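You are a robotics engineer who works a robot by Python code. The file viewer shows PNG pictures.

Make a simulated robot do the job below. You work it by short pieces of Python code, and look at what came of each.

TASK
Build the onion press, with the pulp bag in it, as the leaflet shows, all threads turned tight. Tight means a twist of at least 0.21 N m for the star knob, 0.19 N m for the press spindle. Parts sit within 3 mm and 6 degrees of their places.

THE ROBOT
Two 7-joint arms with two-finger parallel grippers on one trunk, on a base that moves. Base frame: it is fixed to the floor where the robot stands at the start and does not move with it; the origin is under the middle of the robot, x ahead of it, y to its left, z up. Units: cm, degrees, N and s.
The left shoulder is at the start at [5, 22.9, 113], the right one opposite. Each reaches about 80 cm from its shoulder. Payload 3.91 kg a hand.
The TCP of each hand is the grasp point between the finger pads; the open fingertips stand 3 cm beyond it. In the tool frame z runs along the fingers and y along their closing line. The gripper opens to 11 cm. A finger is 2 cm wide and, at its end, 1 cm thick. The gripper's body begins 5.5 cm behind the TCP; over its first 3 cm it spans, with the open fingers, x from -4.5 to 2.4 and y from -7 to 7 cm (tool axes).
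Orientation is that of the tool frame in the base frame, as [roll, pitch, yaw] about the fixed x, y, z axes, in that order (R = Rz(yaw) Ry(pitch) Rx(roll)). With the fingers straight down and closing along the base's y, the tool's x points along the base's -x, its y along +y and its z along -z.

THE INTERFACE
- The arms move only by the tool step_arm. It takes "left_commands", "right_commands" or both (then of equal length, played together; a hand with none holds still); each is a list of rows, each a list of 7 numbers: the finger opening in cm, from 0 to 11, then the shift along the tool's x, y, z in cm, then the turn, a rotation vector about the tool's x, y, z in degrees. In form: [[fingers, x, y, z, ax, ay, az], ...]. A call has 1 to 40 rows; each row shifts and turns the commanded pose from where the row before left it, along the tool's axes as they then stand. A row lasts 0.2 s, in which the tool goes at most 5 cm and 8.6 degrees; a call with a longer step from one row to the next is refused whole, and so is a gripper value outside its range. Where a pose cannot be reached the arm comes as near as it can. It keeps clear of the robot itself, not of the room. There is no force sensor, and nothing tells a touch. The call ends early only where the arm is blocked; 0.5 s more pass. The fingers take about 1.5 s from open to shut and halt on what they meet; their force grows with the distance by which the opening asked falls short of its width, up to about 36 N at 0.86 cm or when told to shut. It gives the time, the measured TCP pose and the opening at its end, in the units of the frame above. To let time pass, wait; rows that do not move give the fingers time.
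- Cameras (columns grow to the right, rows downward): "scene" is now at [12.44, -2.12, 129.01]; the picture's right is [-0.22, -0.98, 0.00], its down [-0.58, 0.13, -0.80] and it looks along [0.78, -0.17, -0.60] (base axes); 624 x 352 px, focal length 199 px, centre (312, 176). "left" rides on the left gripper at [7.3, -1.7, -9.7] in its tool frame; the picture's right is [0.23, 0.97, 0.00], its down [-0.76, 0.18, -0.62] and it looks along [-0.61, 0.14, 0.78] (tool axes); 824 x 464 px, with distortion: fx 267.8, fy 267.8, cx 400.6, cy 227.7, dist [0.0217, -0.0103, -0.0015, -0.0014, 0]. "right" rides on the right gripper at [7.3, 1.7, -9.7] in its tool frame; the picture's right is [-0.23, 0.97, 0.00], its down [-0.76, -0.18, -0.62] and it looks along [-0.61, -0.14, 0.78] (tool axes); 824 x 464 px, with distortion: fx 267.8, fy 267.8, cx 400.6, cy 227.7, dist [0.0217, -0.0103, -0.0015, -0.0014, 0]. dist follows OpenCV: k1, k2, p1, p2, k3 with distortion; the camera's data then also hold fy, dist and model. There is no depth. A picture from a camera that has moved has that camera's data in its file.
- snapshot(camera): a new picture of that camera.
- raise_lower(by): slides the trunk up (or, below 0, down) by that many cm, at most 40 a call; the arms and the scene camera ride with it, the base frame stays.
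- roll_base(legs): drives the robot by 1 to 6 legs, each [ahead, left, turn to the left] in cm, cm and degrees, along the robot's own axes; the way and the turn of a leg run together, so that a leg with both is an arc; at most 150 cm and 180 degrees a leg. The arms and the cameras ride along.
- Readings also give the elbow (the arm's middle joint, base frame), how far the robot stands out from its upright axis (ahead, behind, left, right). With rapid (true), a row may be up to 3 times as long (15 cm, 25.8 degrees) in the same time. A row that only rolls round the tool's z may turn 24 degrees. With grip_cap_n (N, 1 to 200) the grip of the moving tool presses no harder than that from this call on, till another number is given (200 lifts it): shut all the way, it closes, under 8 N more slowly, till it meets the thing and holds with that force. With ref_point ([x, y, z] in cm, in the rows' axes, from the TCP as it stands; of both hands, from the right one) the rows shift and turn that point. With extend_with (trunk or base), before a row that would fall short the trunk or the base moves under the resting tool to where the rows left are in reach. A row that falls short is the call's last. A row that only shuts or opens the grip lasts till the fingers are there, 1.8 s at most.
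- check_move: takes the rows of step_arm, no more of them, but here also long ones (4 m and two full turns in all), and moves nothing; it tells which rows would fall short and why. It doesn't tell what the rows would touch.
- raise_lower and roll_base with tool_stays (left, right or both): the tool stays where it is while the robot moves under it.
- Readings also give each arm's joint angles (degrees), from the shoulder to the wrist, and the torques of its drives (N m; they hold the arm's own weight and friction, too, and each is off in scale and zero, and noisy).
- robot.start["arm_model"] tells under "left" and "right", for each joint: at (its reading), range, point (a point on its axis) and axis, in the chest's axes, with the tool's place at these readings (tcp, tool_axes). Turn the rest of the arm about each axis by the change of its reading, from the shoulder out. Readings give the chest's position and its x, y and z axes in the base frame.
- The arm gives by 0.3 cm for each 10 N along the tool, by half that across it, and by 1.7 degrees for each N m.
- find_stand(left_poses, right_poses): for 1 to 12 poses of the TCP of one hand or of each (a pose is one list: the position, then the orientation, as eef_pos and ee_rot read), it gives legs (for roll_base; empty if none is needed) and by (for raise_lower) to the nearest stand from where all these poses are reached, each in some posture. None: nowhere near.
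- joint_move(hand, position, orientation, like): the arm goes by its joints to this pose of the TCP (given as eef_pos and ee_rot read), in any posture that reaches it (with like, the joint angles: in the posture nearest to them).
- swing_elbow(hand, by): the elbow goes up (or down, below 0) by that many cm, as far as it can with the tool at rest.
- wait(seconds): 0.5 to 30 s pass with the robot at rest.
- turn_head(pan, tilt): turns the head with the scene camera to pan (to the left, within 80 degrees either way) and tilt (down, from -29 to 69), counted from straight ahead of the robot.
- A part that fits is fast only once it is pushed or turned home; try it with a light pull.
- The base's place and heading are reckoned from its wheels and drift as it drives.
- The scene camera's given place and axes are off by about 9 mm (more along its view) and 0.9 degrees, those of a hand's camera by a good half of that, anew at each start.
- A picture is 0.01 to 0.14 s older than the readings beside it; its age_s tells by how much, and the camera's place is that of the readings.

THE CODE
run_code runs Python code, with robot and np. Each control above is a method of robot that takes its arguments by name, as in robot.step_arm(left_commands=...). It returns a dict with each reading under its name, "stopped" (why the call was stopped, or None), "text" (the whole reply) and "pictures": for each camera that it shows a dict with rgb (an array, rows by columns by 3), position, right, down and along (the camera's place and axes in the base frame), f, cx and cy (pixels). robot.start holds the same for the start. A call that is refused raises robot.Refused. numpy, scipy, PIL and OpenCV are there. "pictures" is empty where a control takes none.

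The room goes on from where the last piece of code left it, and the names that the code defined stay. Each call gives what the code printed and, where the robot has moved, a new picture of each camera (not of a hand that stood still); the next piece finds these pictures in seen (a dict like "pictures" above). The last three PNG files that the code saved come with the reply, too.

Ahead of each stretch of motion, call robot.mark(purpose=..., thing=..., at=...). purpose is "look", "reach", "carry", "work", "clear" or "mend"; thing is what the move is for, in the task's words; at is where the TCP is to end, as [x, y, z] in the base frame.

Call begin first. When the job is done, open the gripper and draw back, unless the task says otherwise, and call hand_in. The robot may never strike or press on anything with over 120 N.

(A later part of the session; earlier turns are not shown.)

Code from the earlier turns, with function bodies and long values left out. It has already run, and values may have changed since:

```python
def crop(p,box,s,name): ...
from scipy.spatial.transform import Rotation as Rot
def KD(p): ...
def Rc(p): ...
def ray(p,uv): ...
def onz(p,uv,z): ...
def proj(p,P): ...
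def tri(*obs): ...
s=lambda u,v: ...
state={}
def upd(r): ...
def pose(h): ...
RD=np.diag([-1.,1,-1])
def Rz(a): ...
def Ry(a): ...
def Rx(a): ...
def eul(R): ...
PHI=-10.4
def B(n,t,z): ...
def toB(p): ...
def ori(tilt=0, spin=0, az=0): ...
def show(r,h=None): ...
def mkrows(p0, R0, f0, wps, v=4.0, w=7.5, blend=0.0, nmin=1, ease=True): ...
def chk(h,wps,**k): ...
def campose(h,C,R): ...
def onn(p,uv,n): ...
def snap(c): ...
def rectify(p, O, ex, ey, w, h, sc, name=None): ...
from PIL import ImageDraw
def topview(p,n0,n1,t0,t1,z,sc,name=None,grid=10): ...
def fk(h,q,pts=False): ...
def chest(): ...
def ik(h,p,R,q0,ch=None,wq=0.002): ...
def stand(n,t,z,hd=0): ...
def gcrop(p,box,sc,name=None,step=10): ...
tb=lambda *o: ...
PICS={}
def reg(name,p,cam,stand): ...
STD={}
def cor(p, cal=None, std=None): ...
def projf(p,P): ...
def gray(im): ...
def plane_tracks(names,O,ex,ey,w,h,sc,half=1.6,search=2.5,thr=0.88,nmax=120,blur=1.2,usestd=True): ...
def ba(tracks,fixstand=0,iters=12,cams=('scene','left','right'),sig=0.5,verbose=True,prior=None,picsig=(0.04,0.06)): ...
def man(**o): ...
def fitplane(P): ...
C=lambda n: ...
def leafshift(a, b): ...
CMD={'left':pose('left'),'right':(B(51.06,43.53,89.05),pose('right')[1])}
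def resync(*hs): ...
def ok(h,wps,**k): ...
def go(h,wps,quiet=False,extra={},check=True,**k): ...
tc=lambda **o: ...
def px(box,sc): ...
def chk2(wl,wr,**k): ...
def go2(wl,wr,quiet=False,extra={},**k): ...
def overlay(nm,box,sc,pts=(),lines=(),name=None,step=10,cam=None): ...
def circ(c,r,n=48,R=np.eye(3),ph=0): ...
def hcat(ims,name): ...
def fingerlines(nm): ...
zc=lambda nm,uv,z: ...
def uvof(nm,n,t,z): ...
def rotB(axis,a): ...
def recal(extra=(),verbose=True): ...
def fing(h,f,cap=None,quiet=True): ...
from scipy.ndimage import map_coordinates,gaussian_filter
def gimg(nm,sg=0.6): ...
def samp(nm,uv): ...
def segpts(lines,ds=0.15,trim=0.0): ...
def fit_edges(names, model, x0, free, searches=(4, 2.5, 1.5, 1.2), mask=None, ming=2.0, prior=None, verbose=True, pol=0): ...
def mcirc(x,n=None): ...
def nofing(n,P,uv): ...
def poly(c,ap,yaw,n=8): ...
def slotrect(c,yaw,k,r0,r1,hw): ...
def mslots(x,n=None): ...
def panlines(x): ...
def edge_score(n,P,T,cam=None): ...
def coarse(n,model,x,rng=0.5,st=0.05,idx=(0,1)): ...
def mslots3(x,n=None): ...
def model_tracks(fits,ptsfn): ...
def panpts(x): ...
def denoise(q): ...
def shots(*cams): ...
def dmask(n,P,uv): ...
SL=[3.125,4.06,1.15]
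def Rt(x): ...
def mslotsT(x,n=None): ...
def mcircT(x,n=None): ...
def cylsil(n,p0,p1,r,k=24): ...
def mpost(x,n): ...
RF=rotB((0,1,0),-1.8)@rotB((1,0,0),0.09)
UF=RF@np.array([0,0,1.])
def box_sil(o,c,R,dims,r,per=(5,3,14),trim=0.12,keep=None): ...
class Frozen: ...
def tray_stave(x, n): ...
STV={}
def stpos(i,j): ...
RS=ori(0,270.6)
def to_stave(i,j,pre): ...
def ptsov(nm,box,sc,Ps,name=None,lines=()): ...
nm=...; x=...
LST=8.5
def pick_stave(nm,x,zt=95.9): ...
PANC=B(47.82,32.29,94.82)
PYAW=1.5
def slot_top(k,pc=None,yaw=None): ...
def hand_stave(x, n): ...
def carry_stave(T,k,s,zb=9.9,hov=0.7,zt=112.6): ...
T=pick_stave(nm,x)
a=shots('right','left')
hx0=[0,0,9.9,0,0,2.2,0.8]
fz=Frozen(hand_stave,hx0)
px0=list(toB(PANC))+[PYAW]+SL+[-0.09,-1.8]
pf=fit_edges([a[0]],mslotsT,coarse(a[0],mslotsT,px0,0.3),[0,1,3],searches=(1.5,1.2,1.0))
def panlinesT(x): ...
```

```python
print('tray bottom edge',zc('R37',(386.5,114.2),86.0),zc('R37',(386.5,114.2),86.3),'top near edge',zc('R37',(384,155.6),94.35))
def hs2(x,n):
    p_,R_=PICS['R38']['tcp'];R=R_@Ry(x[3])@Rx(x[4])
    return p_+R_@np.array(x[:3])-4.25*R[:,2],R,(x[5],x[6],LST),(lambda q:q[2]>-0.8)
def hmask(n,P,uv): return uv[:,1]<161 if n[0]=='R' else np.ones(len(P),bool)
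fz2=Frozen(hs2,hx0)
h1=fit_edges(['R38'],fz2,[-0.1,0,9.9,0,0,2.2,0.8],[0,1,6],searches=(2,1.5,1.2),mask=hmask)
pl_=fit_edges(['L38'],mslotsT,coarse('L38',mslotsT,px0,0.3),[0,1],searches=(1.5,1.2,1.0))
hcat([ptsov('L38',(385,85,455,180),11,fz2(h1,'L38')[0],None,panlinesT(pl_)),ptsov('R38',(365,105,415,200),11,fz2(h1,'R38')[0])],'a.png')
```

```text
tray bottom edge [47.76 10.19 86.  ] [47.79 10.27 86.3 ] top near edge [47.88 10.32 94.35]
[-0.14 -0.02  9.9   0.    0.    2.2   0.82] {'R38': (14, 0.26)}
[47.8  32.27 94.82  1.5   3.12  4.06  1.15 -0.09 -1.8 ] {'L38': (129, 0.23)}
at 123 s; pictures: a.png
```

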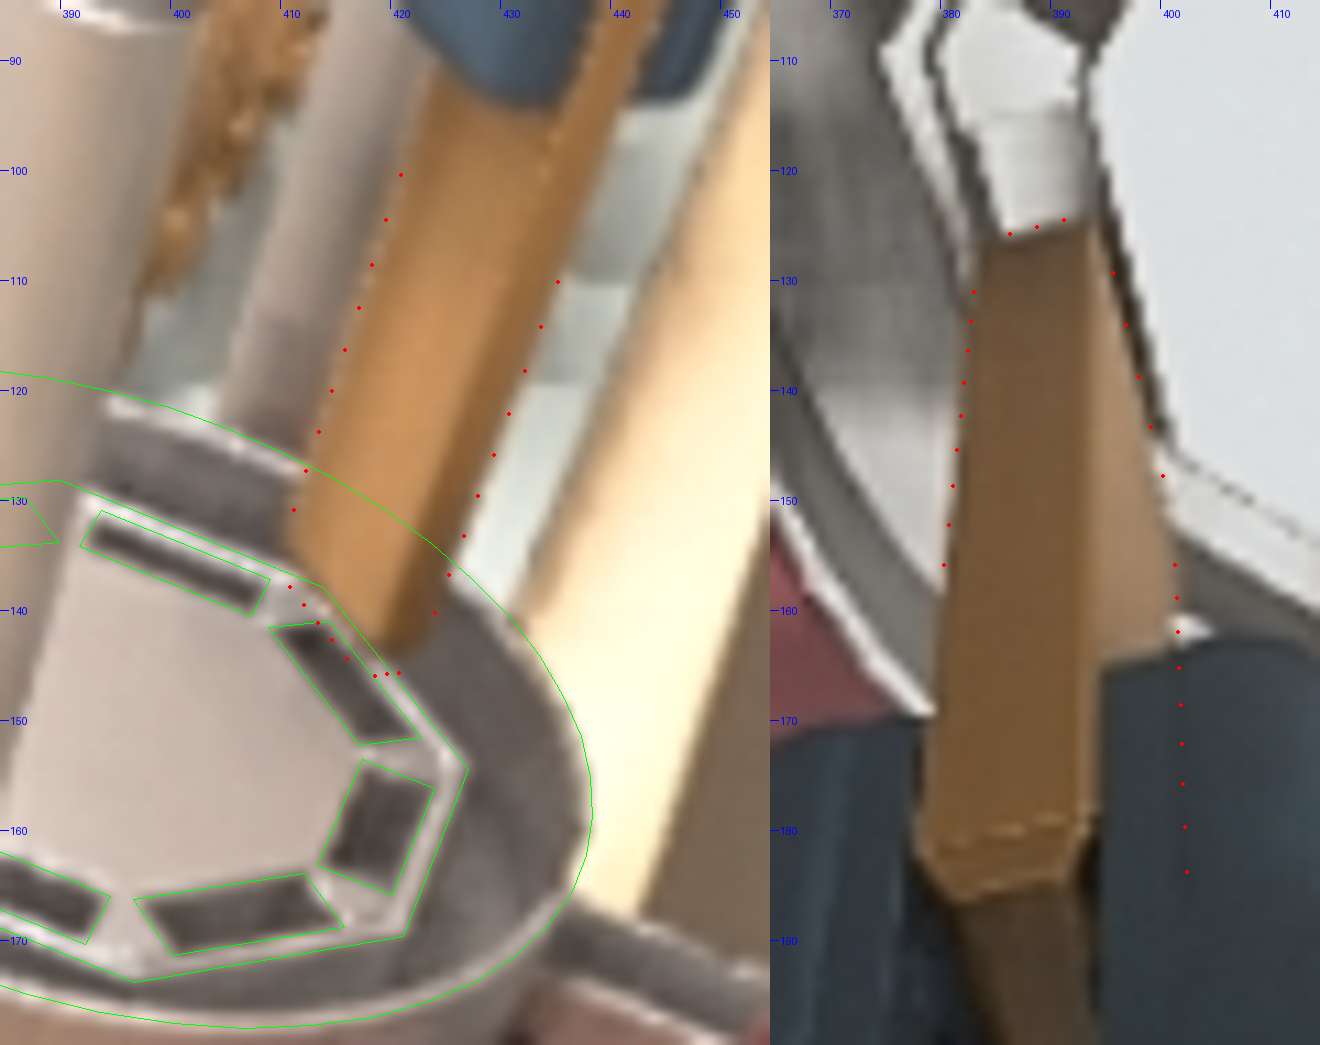

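```python
def C(n):
    q=cor(n,std=STD.get(PICS[n]['stand']))
    if 'adj' in PICS[n]: q['position']=q['position']+PICS[n]['adj']
    return q
PICS['R38']['adj']=PANC-B(*pf[:3]);PICS['R38']['tcp']=(PICS['R38']['tcp'][0]+PICS['R38']['adj'],PICS['R38']['tcp'][1])
LADJ=PANC-B(*pl_[:3]);PICS['L38']['adj']=LADJ
fz2=Frozen(hs2,hx0)
h2=fit_edges(['R38','L38'],fz2,[-0.08,0,9.65,0,0,2.2,0.8],[0,1,2,5,6],searches=(2,1.5,1.2),mask=hmask)
def stave_off(nm,h,k):
    p_,R_=PICS[nm]['tcp'];b=p_+R_@np.array(h[:3]);Rk=RF@Rz(PHI+PYAW+45*k);return Rk.T@(b-slot_top(k)),Rk
print('radial,tangential,up',stave_off('R38',h2,5)[0])
hcat([ptsov('L38',(385,85,455,180),11,fz2(h2,'L38')[0],None,panlinesT(px0)),ptsov('R38',(365,105,415,200),11,fz2(h2,'R38')[0],None,panlinesT(px0))],'a.png')
```

```text
[-0.05  0.05  9.72  0.    0.    2.15  0.94] {'R38': (17, 0.19), 'L38': (26, 0.2)}
radial,tangential,up [-0.07  0.35  0.81]
at 123 s; pictures: a.png
```

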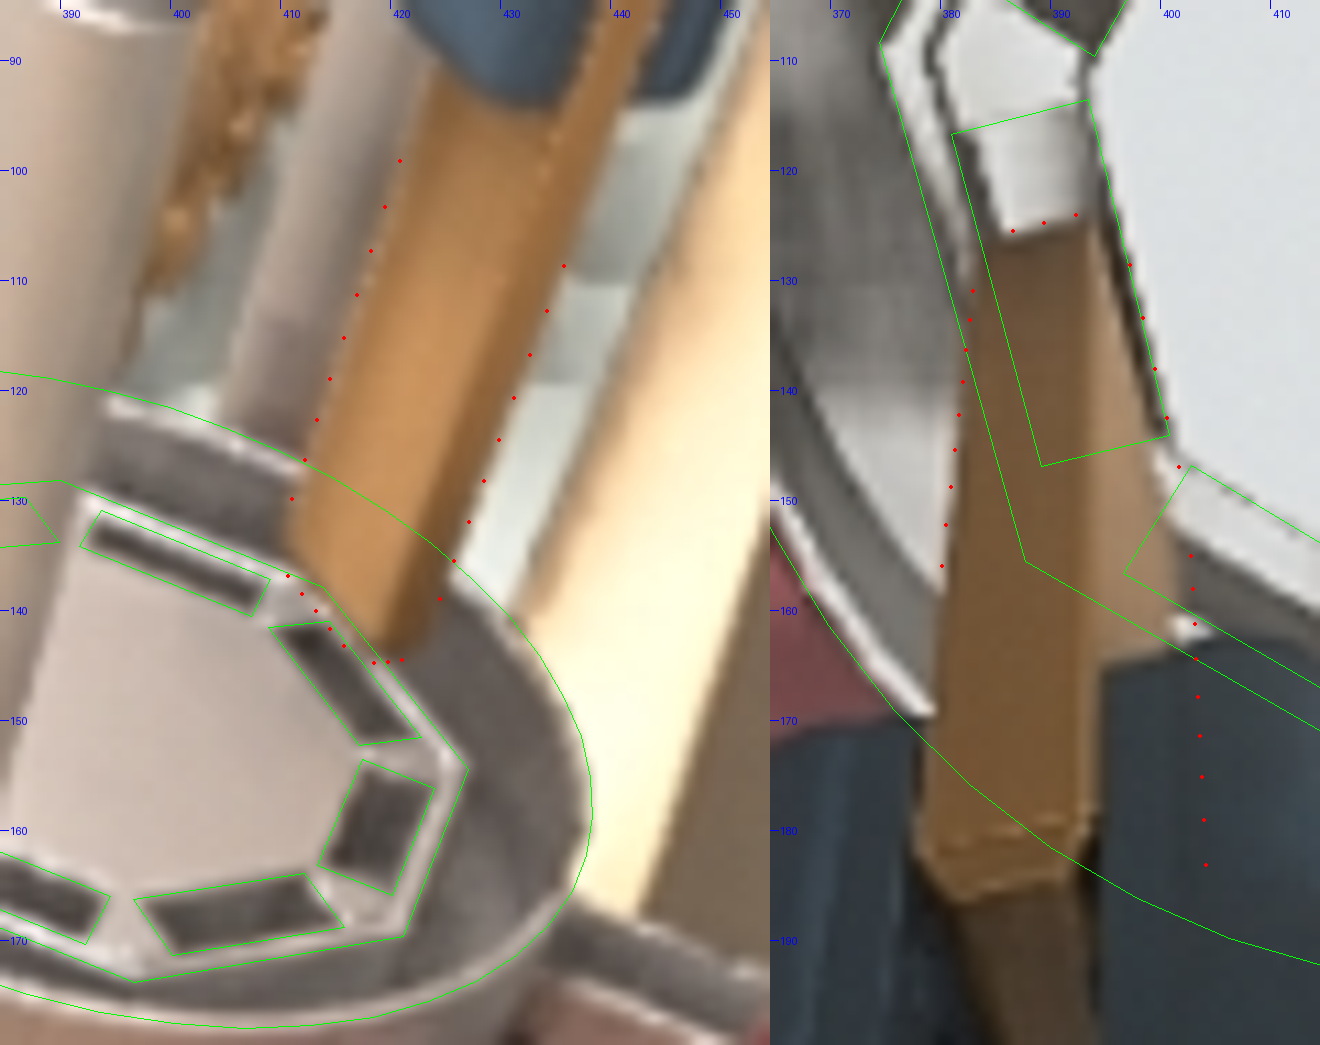

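```python
h2=fit_edges(['R38','L38'],fz2,[-0.08,-0.02,9.68,0,0,2.17,0.8],[0,1,2],searches=(1.2,1.0),mask=hmask)
off,Rk=stave_off('R38',h2,5);print(off)
p0,Rc0=CMD['right'];e0=pose('right')[0]-p0
p1=p0-Rk@off
r=go('right',[(p1+UF*0.25,Rc0,0),(p1-UF*0.45,Rc0,0)],v=0.3)
a=shots('right','left');PICS[a[1]]['adj']=LADJ
hcat([gcrop(PICS[a[1]],(385,85,455,180),11),gcrop(PICS[a[0]],(365,105,415,200),11)],'a.png')
```

```text
[-0.09 -0.02  9.78  0.    0.    2.17  0.8 ] {'R38': (19, 0.27), 'L38': (26, 0.35)}
[0.   0.39 0.75]
t 124.5 stopped None
right pos [49.55, 21.32, 104.14] B [ 44.89  29.91 104.14] rot [179.0, 1.4, 126.2] gap 0.72 q [102.9, -10.4, -90.9, 84.8, -78.7, 88.2, -41.1] tau [10.45, 2.3, 5.36, -0.49, -0.06, -0.09, -0.05] elbowB [ 45.08  -0.04 123.83]
  err B [ 0.12 -0.03  0.01] [ 0.3  -0.15 -0.12]
shots ['R39', 'L39']
at 124 s; pictures: scene, right, a.png
```

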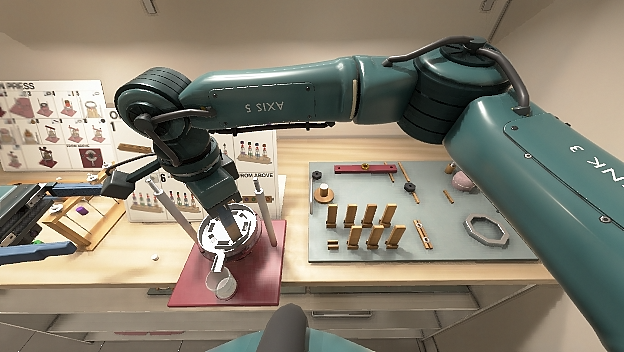

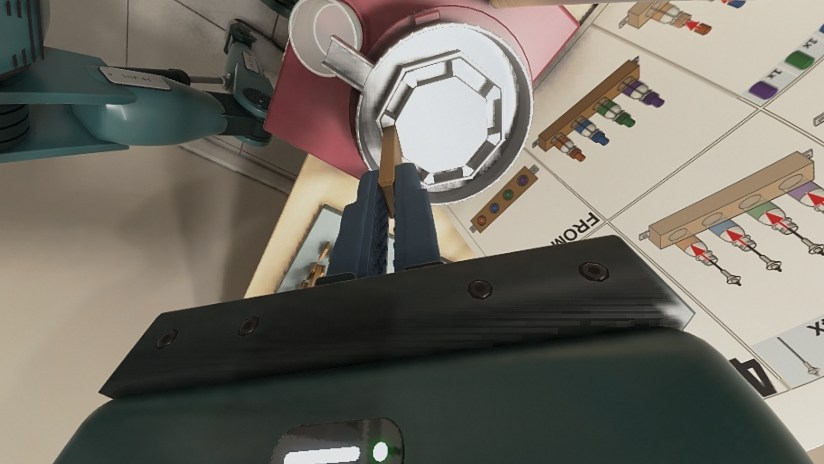

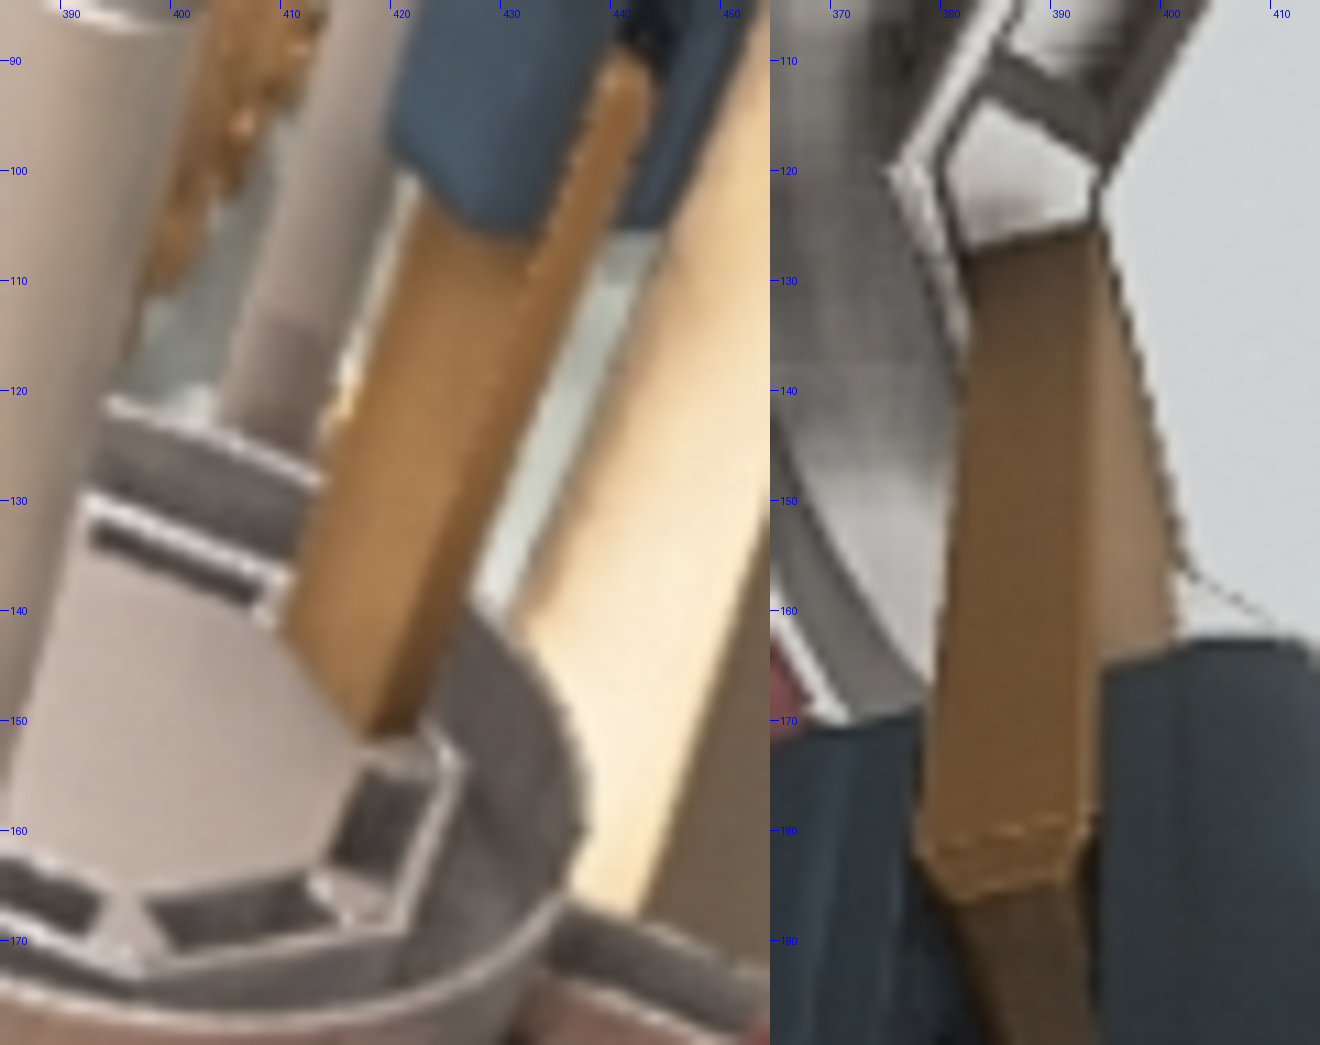

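```python
for dpt in(1.4,1.7):
    r=go('right',[(p1-UF*dpt,Rc0,0)],v=0.35)
    if (pose('right')[0]-CMD['right'][0])[2]>0.18: break
a=shots('right','left');PICS[a[1]]['adj']=LADJ
hcat([gcrop(PICS[a[1]],(385,85,455,180),11),gcrop(PICS[a[0]],(365,105,415,200),11)],'a.png')
```

```text
t 125.8 stopped None
right pos [49.55, 21.38, 103.17] B [ 44.88  29.97 103.17] rot [179.0, 1.4, 126.2] gap 0.72 q [102.0, -10.5, -91.8, 85.0, -79.6, 87.3, -41.0] tau [10.15, 2.08, 5.12, -0.36, 0.02, -0.15, 0.01] elbowB [ 45.24   0.04 123.19]
  err B [ 0.08  0.03 -0.01] [ 0.3  -0.15 -0.12]
t 126.1 stopped None
right pos [49.54, 21.38, 103.16] B [ 44.87  29.97 103.16] rot [178.9, 1.4, 126.2] gap 0.72 q [102.0, -10.5, -91.9, 85.0, -79.7, 87.3, -40.9] tau [8.39, 1.74, 3.19, 0.15, -0.07, -0.27, -0.01] elbowB [ 45.24   0.04 123.19]
  err B [0.06 0.03 0.28] [ 0.2  -0.15 -0.12]
shots ['R40', 'L40']
at 126 s; pictures: scene, right, a.png
```

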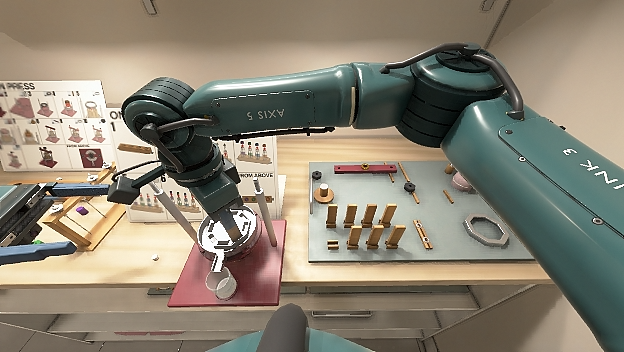

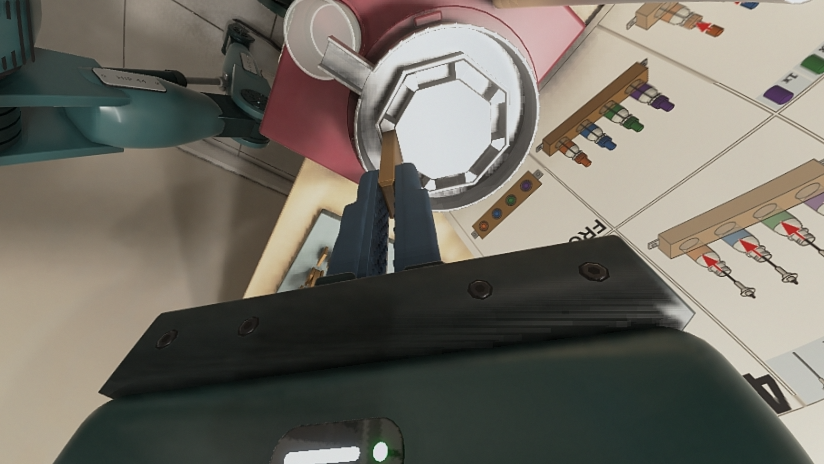

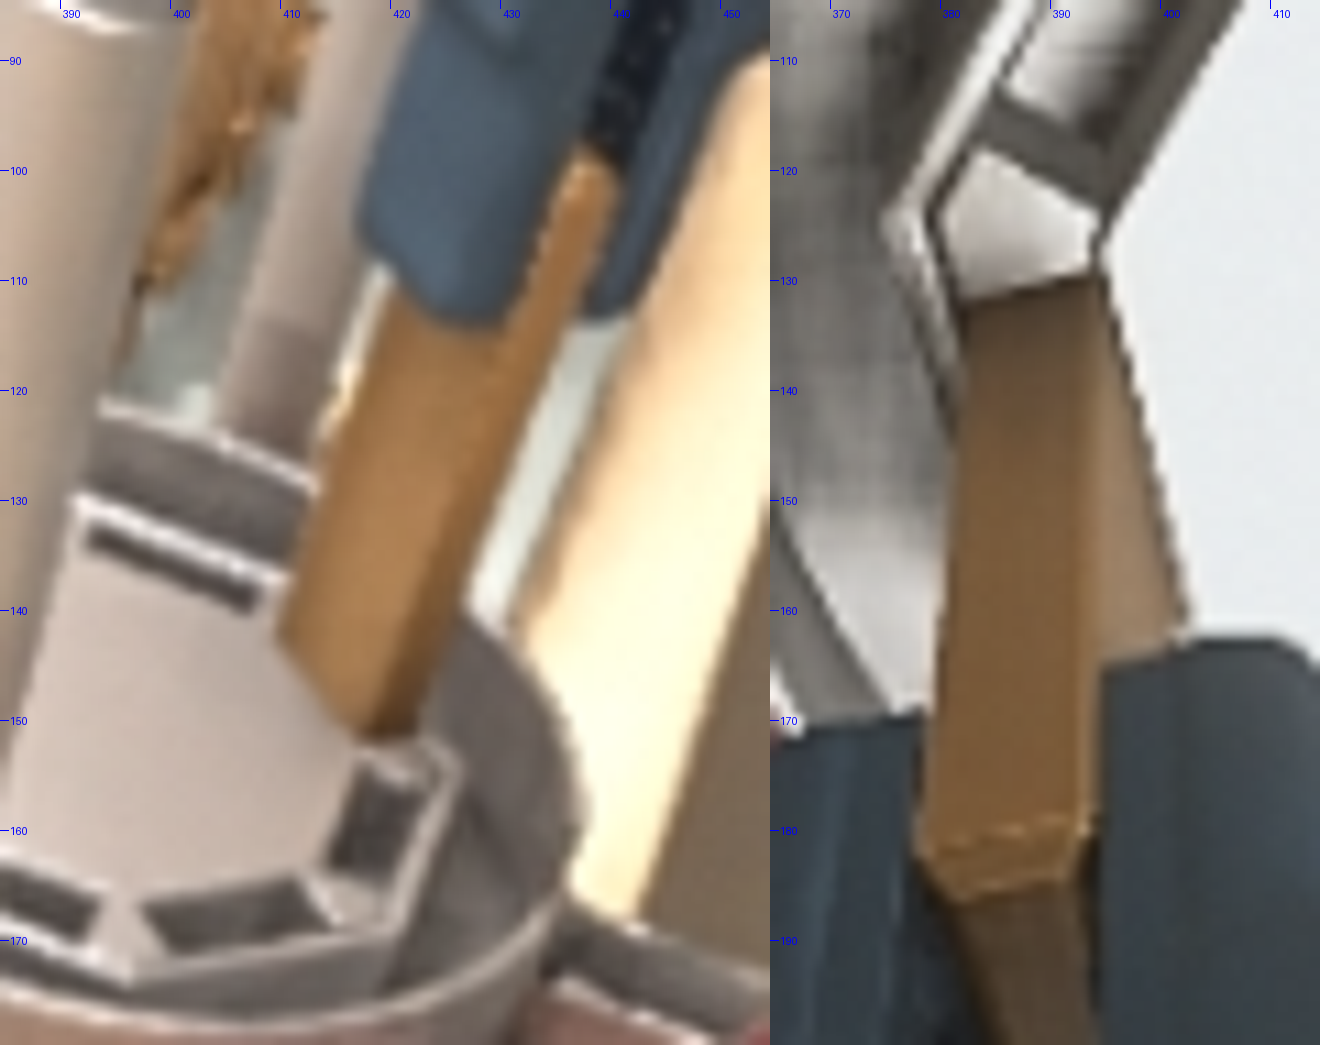

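```python
BIAS=B(0.13,-0.09,0)
def release_stave():
    p,R=CMD['right'];robot.mark(purpose="clear",thing="stave",at=list(p+UF*9))
    go('right',[(p+UF*0.22,R,0)],quiet=True)
    fing('right',1.9)
    p,R=CMD['right']; tb_=toB(p); side=43.5 if tb_[0]<47.6 else 51.5
    s_=(Rot.from_matrix(RF.T@R@RD.T@Rz(-PHI)).as_rotvec(degrees=True)[2])%360
    if s_<90:s_+=360
    return [(p+UF*2.2,R,1.9),(p+UF*4.5+B(0,-0.8,0),R,2.2),(B(side,23.5,108.5),ori(0,s_+(270.6-s_)*0.45),2.6),(B((side+50)/2,15,107.5),ori(0,s_+(270.6-s_)*0.8),2.6)]
def measure_stave(k):
    a=shots('right','left');nR,nL=a;PICS[nL]['adj']=LADJ
    pf=fit_edges([nR],mslotsT,coarse(nR,mslotsT,px0,0.3),[0,1,3],searches=(1.5,1.2,1.0))
    PICS[nR]['adj']=PANC-B(*pf[:3]);PICS[nR]['tcp']=(PICS[nR]['tcp'][0]+PICS[nR]['adj'],PICS[nR]['tcp'][1])
    def hs(x,n):
        p_,R_=PICS[nR]['tcp'];R=R_@Ry(x[3])@Rx(x[4])
        return p_+R_@np.array(x[:3])-4.25*R[:,2],R,(x[5],x[6],LST),(lambda q:q[2]>-0.8)
    h0=[-0.08,-0.02,9.76,0,0,2.17,0.8];fz=Frozen(hs,h0)
    h=fit_edges([nR],fz,h0,[0,1],searches=(2,1.5,1.0),mask=hmask,prior=[.15,.08])
    off,Rk=stave_off(nR,h,k);print('off',off,'adj',toB(PICS[nR]['adj']))
    u,v=projf(C(nL),slot_top(k))[0].astype(int)
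    hcat([ptsov(nL,(u-30,v-60,u+40,v+25),10,fz(h,nL)[0],None,panlinesT(px0)[:8]),ptsov(nR,(350,95,435,180),10,fz(h,nR)[0],None,panlinesT(px0)[:9])],'a.png')
    return off,Rk
def next_stave(i,j,k,s_,pre):
    nm,x,fz=to_stave(i,j,pre);T=pick_stave(nm,x)
    carry_stave(T,k,s_);return measure_stave(k)
def carry_stave(T,k,s,zb=9.76,hov=0.65,zt=112.6):
    Rk=RF@ori(0,s); st_=slot_top(k); Tk=st_+UF*(zb+hov)-BIAS+Rk@np.array([0.08,0.02,0]); out=RF@Rz(PHI+PYAW+45*k)@np.array([1,0,0.])
    tb_=toB(Tk); p0=toB(T); side=43.0 if tb_[0]<47.6 else 52.0
    sm=lambda f:RF@ori(0,270.6+(s-270.6)*f)
    wp=[(T+B(0,0,4),RS,0),(B(p0[0],p0[1]+0.3,106.5),sm(0.15),0),(B((side+p0[0])/2,max(p0[1]+4,14),zt-1),sm(0.5),0),(B(side,23,zt+0.5),sm(0.8),0),(Tk+0.9*out+UF*(zt+0.5-tb_[2]),Rk,0),(Tk+0.6*out+UF*4,Rk,0),(Tk,Rk,0)]
    robot.mark(purpose="carry",thing="stave",at=list(st_+UF*(zb-1.4)))
    return go('right',wp,blend=1,quiet=True)
def insert_stave(off,Rk,depth=1.62):
    p0,Rc0=CMD['right'];p1=p0-Rk@off;e0=(pose('right')[0]-p0)[2]
    assert np.abs(off[:2]).max()<0.6
    go('right',[(p1+UF*0.25,Rc0,0),(p1-UF*0.5,Rc0,0)],v=0.35,quiet=True)
    e1=(pose('right')[0]-CMD['right'][0]);print('entry err',toB(e1),'hover z err',round(e0,2))
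    if e1[2]>0.27: print('JAM');return False
    go('right',[(p1-UF*depth,Rc0,0)],v=0.4,quiet=True)
    e2=(pose('right')[0]-CMD['right'][0]);print('seat err',toB(e2),'depth',round(float((slot_top(0)*0+PANC+UF*9.76-pose('right')[0])@UF),2))
    return True
pre=release_stave()
off,Rk=next_stave(0,1,4,271.5,pre)
```

```text
gap 1.89 t 127.1 None
shots ['R41']
[48.02  4.79 94.5   0.6  -0.03  0.13  2.2   0.8 ] {'R41': (26, 0.18)}
pick corr [-0.01  0.34  0.  ]
gap 0.69 t 132.2 None
shots ['R42', 'L42']
[47.68 32.24 94.82  2.06  3.12  4.06  1.15 -0.09 -1.8 ] {'R42': (130, 0.13)}
[0.04 0.02 9.76 0.   0.   2.17 0.8 ] {'R42': (16, 0.29)}
off [-0.17 -0.26  0.68] adj [0.14 0.05 0.  ]
at 136 s; pictures: scene, right, a.png
```

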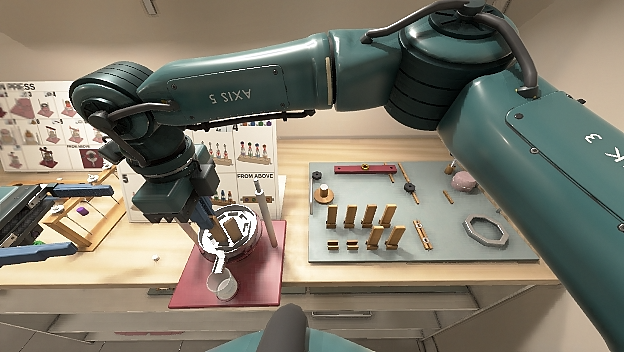

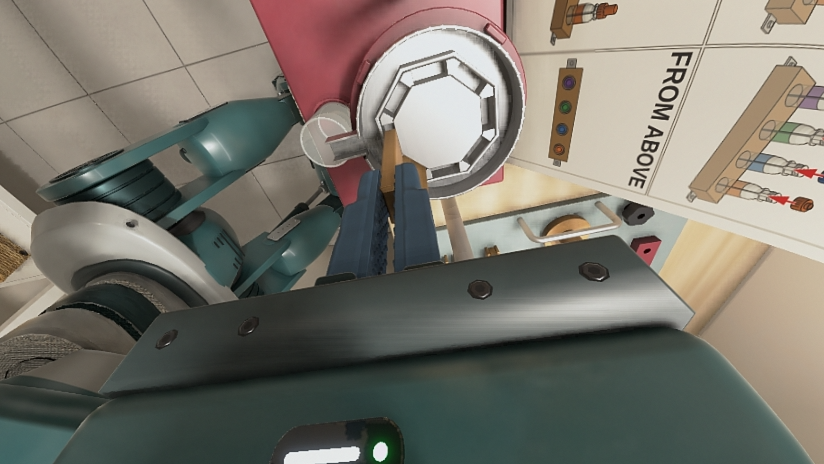

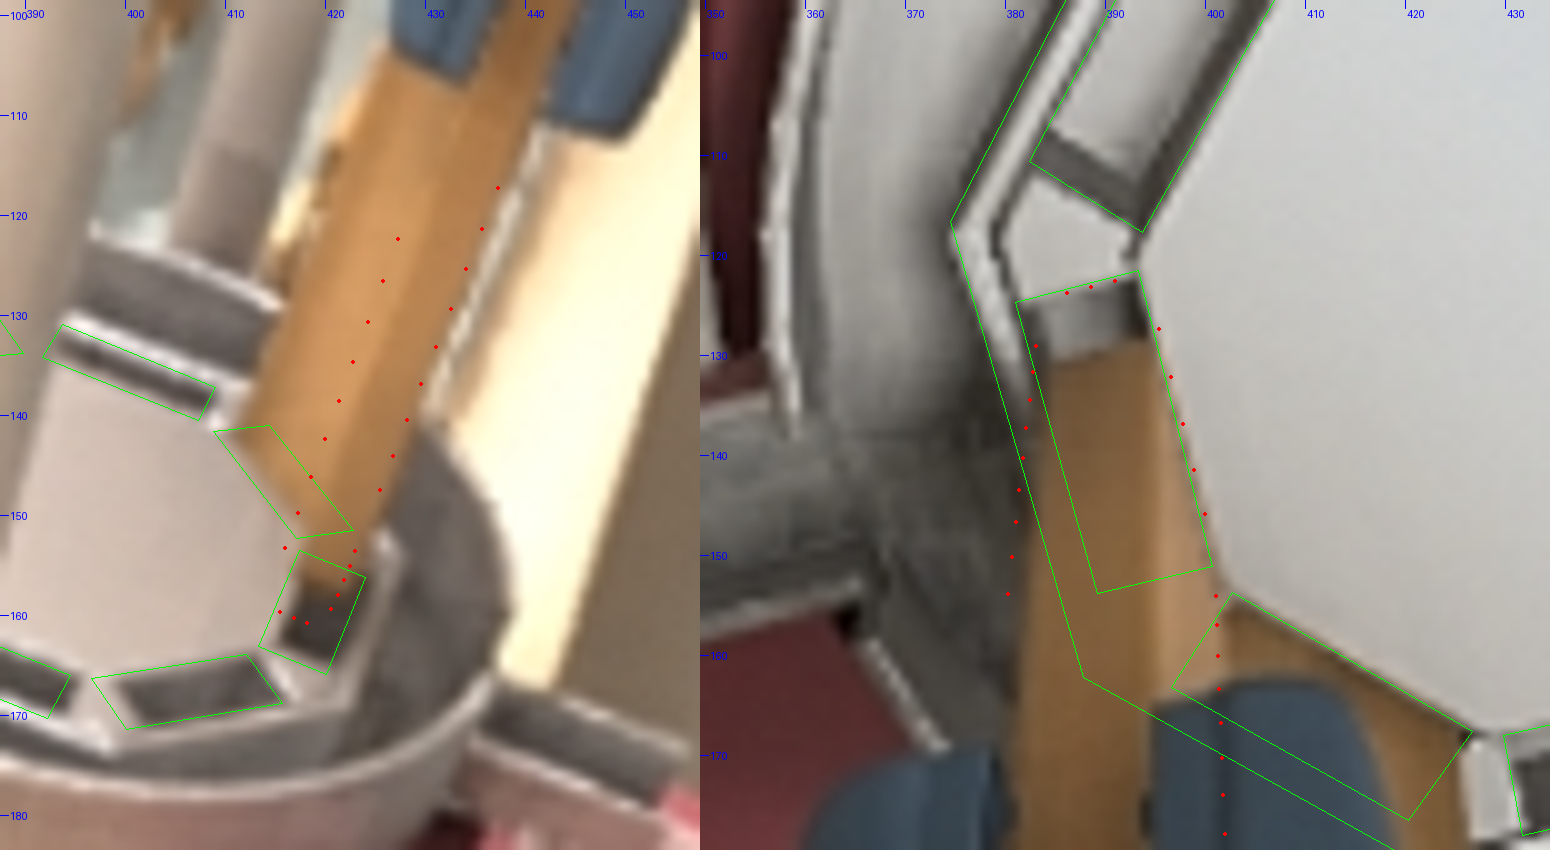

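```python
CHROMA=[False]
def samp(nm,uv):
    g=gimg(nm); I=np.stack([map_coordinates(g[k],[uv[...,1],uv[...,0]],order=1,mode='nearest') for k in range(3)],-1)
    if CHROMA[0]:
        c=300*(I[...,0]-I[...,2])/(I.sum(-1)+30); return np.stack([c,c,c],-1)
    return I
def measure_stave(k,a=None,lfit=True):
    a=a or shots('right','left');nR,nL=a
    PICS[nL]['adj']=LADJ
    if 'adj' in PICS[nR]: PICS[nR]['tcp']=(PICS[nR]['tcp'][0]-PICS[nR]['adj'],PICS[nR]['tcp'][1]);del PICS[nR]['adj']
    pf=fit_edges([nR],mslotsT,coarse(nR,mslotsT,px0,0.35),[0,1,3],searches=(1.5,1.2,1.0))
    plf=fit_edges([nL],mslotsT,coarse(nL,mslotsT,pf,0.3),[0,1],searches=(1.5,1.2,1.0))
    PICS[nL]['adj']=LADJ+B(*(pf[:3]-plf[:3]))
    def hs(x,n):
        p_,R_=PICS[nR]['tcp'];R=R_@Ry(x[3])@Rx(x[4])
        return p_+R_@np.array(x[:3])-4.25*R[:,2],R,(x[5],x[6],LST),(lambda q:q[2]>-0.8)
    h0=[-0.08,0.0,9.76,0,0,2.17,0.8];fz=Frozen(hs,h0)
    CHROMA[0]=True
    try:
        c=C(nR);best=(-1,None)
        for dx in np.arange(-0.6,0.61,0.04):
            for dy in np.arange(-0.2,0.21,0.04):
                y=np.array(h0);y[0]+=dx;y[1]+=dy;P,T=fz(y,nR);mk=projf(c,P)[:,1]<161
                bot=(np.abs(T@PICS[nR]['tcp'][1][:,1])>0.9)
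                sc=edge_score(nR,P[mk],T[mk],c)+edge_score(nR,P[bot],T[bot],c)
                if sc>best[0]:best=(sc,y)
        h=fit_edges([nR],fz,best[1],[0,1],searches=(1.5,1.0),mask=hmask)
    finally: CHROMA[0]=False
    p_,R_=PICS[nR]['tcp'];Rk=RF@Rz(PHI+pf[3]+45*k);st_=slot_top(k,B(*pf[:3]),pf[3])
    off=Rk.T@(p_+R_@h[:3]-st_);dyaw=(np.degrees(np.arctan2((Rk.T@R_[:,1])[1],(Rk.T@R_[:,1])[0]))+90)%180-90
    print('off',off,'yaw',round(dyaw,2))
    u,v=projf(C(nL),st_)[0].astype(int)
    hcat([ptsov(nL,(u-30,v-60,u+40,v+25),10,fz(h,nL)[0],None,panlinesT(pf)[:8]),ptsov(nR,(350,95,435,180),10,fz(h,nR)[0],None,panlinesT(pf)[:9])],'a.png')
    return off,Rk,pf,dyaw
off,Rk,pf,dyaw=measure_stave(4,['R42','L42'])
x0=list(stpos(0,1))+[0.6,0,0,2.2,0.8];fz=Frozen(tray_stave,x0)
hcat([ptsov('R41',(350,95,435,210),8,fz(np.array([48.02,4.79,94.5,0.6,0,0,2.2,0.8]),'R41')[0]),gcrop(PICS['R42'],(350,110,435,225),8)],'b.png')
```

```text
[47.68 32.24 94.82  2.06  3.12  4.06  1.15 -0.09 -1.8 ] {'R42': (130, 0.13)}
[47.7  32.23 94.82  2.06  3.12  4.06  1.15 -0.09 -1.8 ] {'L42': (124, 0.14)}
[-0.39 -0.05  9.76  0.    0.    2.17  0.8 ] {'R42': (17, 0.28)}
off [-0.1   0.14  0.68] yaw -0.79
at 136 s; pictures: a.png, b.png
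```

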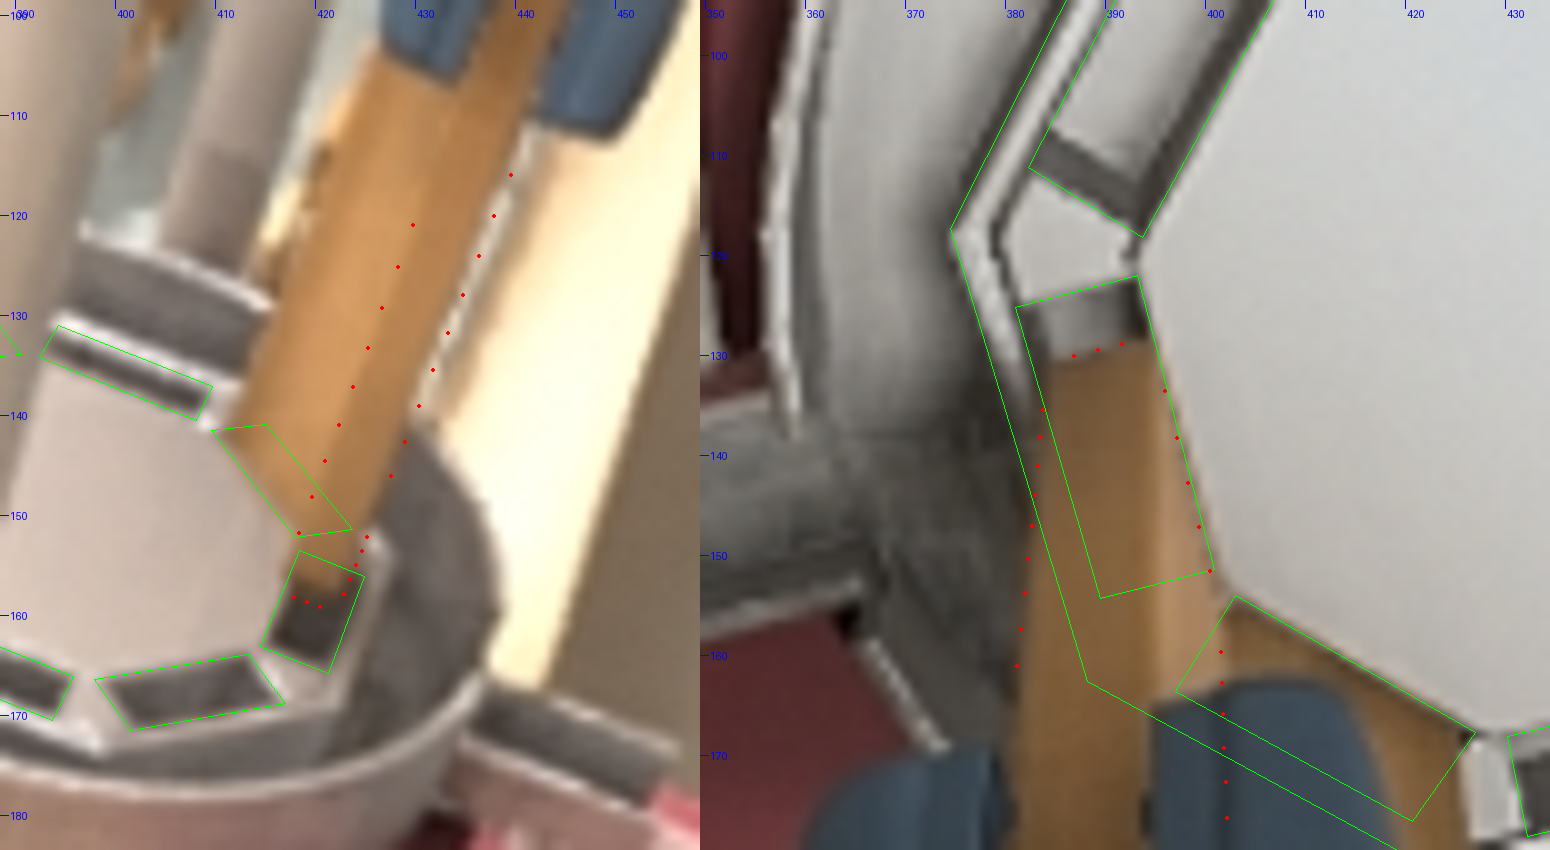

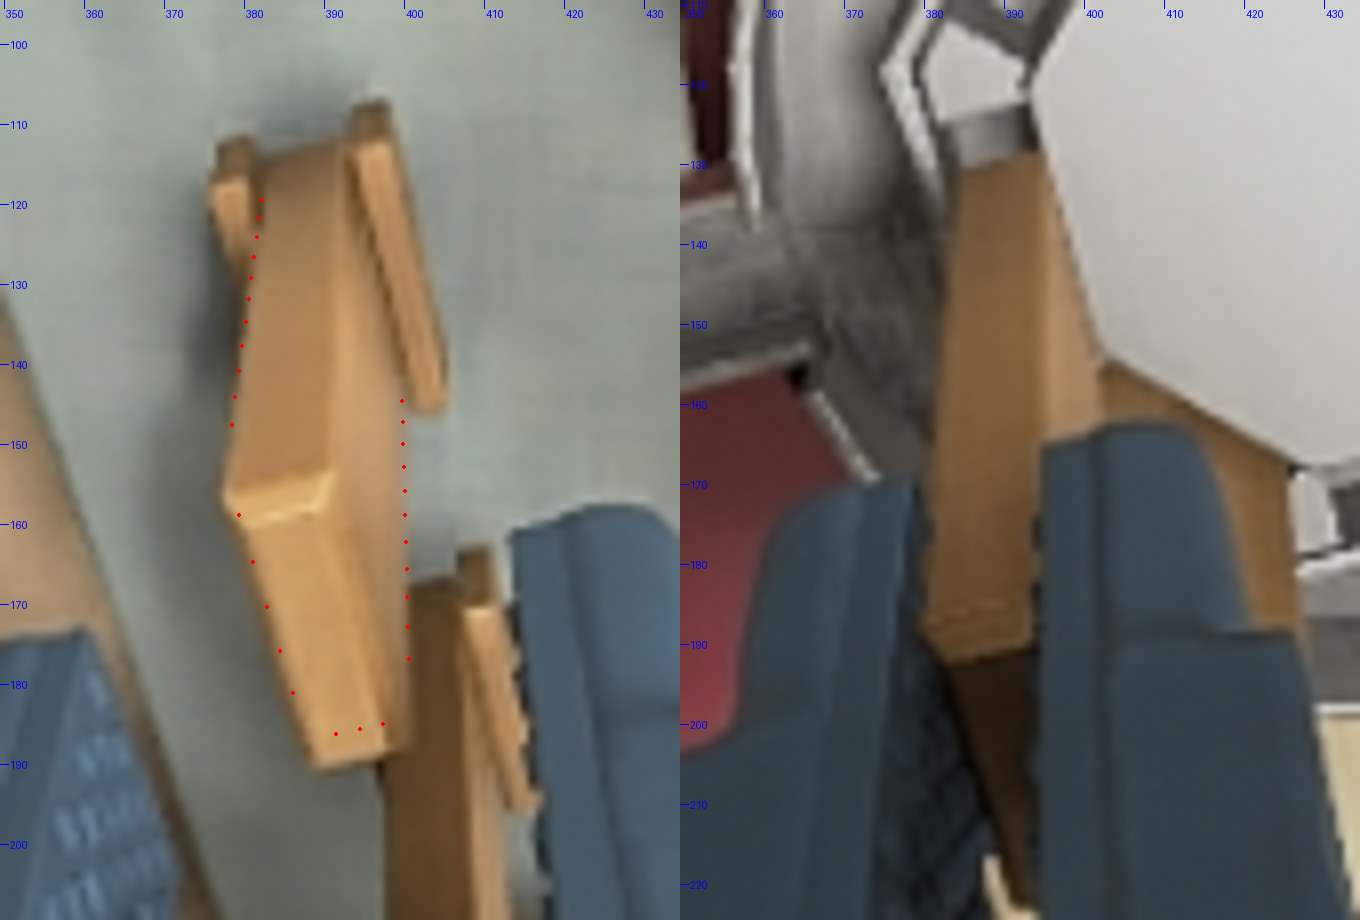

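```python
def insert_stave(off,Rk,pf,dyaw,depth=1.58):
    global PANC,PYAW,px0
    p0,Rc0=CMD['right'];p1=p0-Rk@off;e0=(pose('right')[0]-p0)[2]
    Rc0=Rot.from_rotvec(-UF*np.radians(dyaw)).as_matrix()@Rc0
    assert np.abs(off[:2]).max()<0.6 and abs(dyaw)<3
    go('right',[(p1+UF*0.25,Rc0,0),(p1-UF*0.5,Rc0,0)],v=0.35,quiet=True)
    e1=(pose('right')[0]-CMD['right'][0]);print('entry err',toB(e1),'hover z err',round(e0,2))
    if e1[2]>0.25: print('JAM');return False
    go('right',[(p1-UF*depth,Rc0,0)],v=0.4,quiet=True)
    e2=(pose('right')[0]-CMD['right'][0]);dp=float((PANC+UF*9.76-pose('right')[0])@UF);print('seat err',toB(e2),'depth',round(dp,2))
    PANC=(PANC+B(*pf[:3]))/2;PYAW=pf[3];px0=list(toB(PANC))+[PYAW]+SL+[-0.09,-1.8]
    return dp>min(1.2,depth-0.25)
def next_stave(i,j,k,s_,pre,zt=95.9):
    sp=stpos(i,j);T=B(sp[0]-0.04,sp[1]+0.06,zt); robot.mark(purpose="reach",thing="stave",at=list(T))
    go('right',pre+[(B(sp[0],sp[1]+1.0,104),RS,2.6),(T+B(0,0,3),RS,2.4),(T,RS,2.0)],blend=1,quiet=True)
    r=fing('right',0,cap=22)
    assert 0.5<r['right_finger_gap']<1.0
    carry_stave(T,k,s_);return measure_stave(k)
off=np.array([-0.13,0.12,off[2]])
if insert_stave(off,Rk,pf,dyaw):
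    pre=release_stave()
    m=next_stave(0,2,3,227.0,pre)
```

```text
entry err [ 0.07 -0.02  0.07] hover z err 0.03
seat err [ 0.17 -0.03  0.04] depth 1.57
gap 1.88 t 139.7 None
gap 0.72 t 144.0 None
shots ['R43', 'L43']
[47.81 32.26 94.82  2.08  3.12  4.06  1.15 -0.09 -1.8 ] {'R43': (135, 0.25)}
[47.8  32.23 94.82  2.08  3.12  4.06  1.15 -0.09 -1.8 ] {'L43': (107, 0.23)}
[-0.08 -0.06  9.76  0.    0.    2.17  0.8 ] {'R43': (16, 0.11)}
off [-0.02 -0.05  0.66] yaw 0.05
at 148 s; pictures: scene, right, a.png
```

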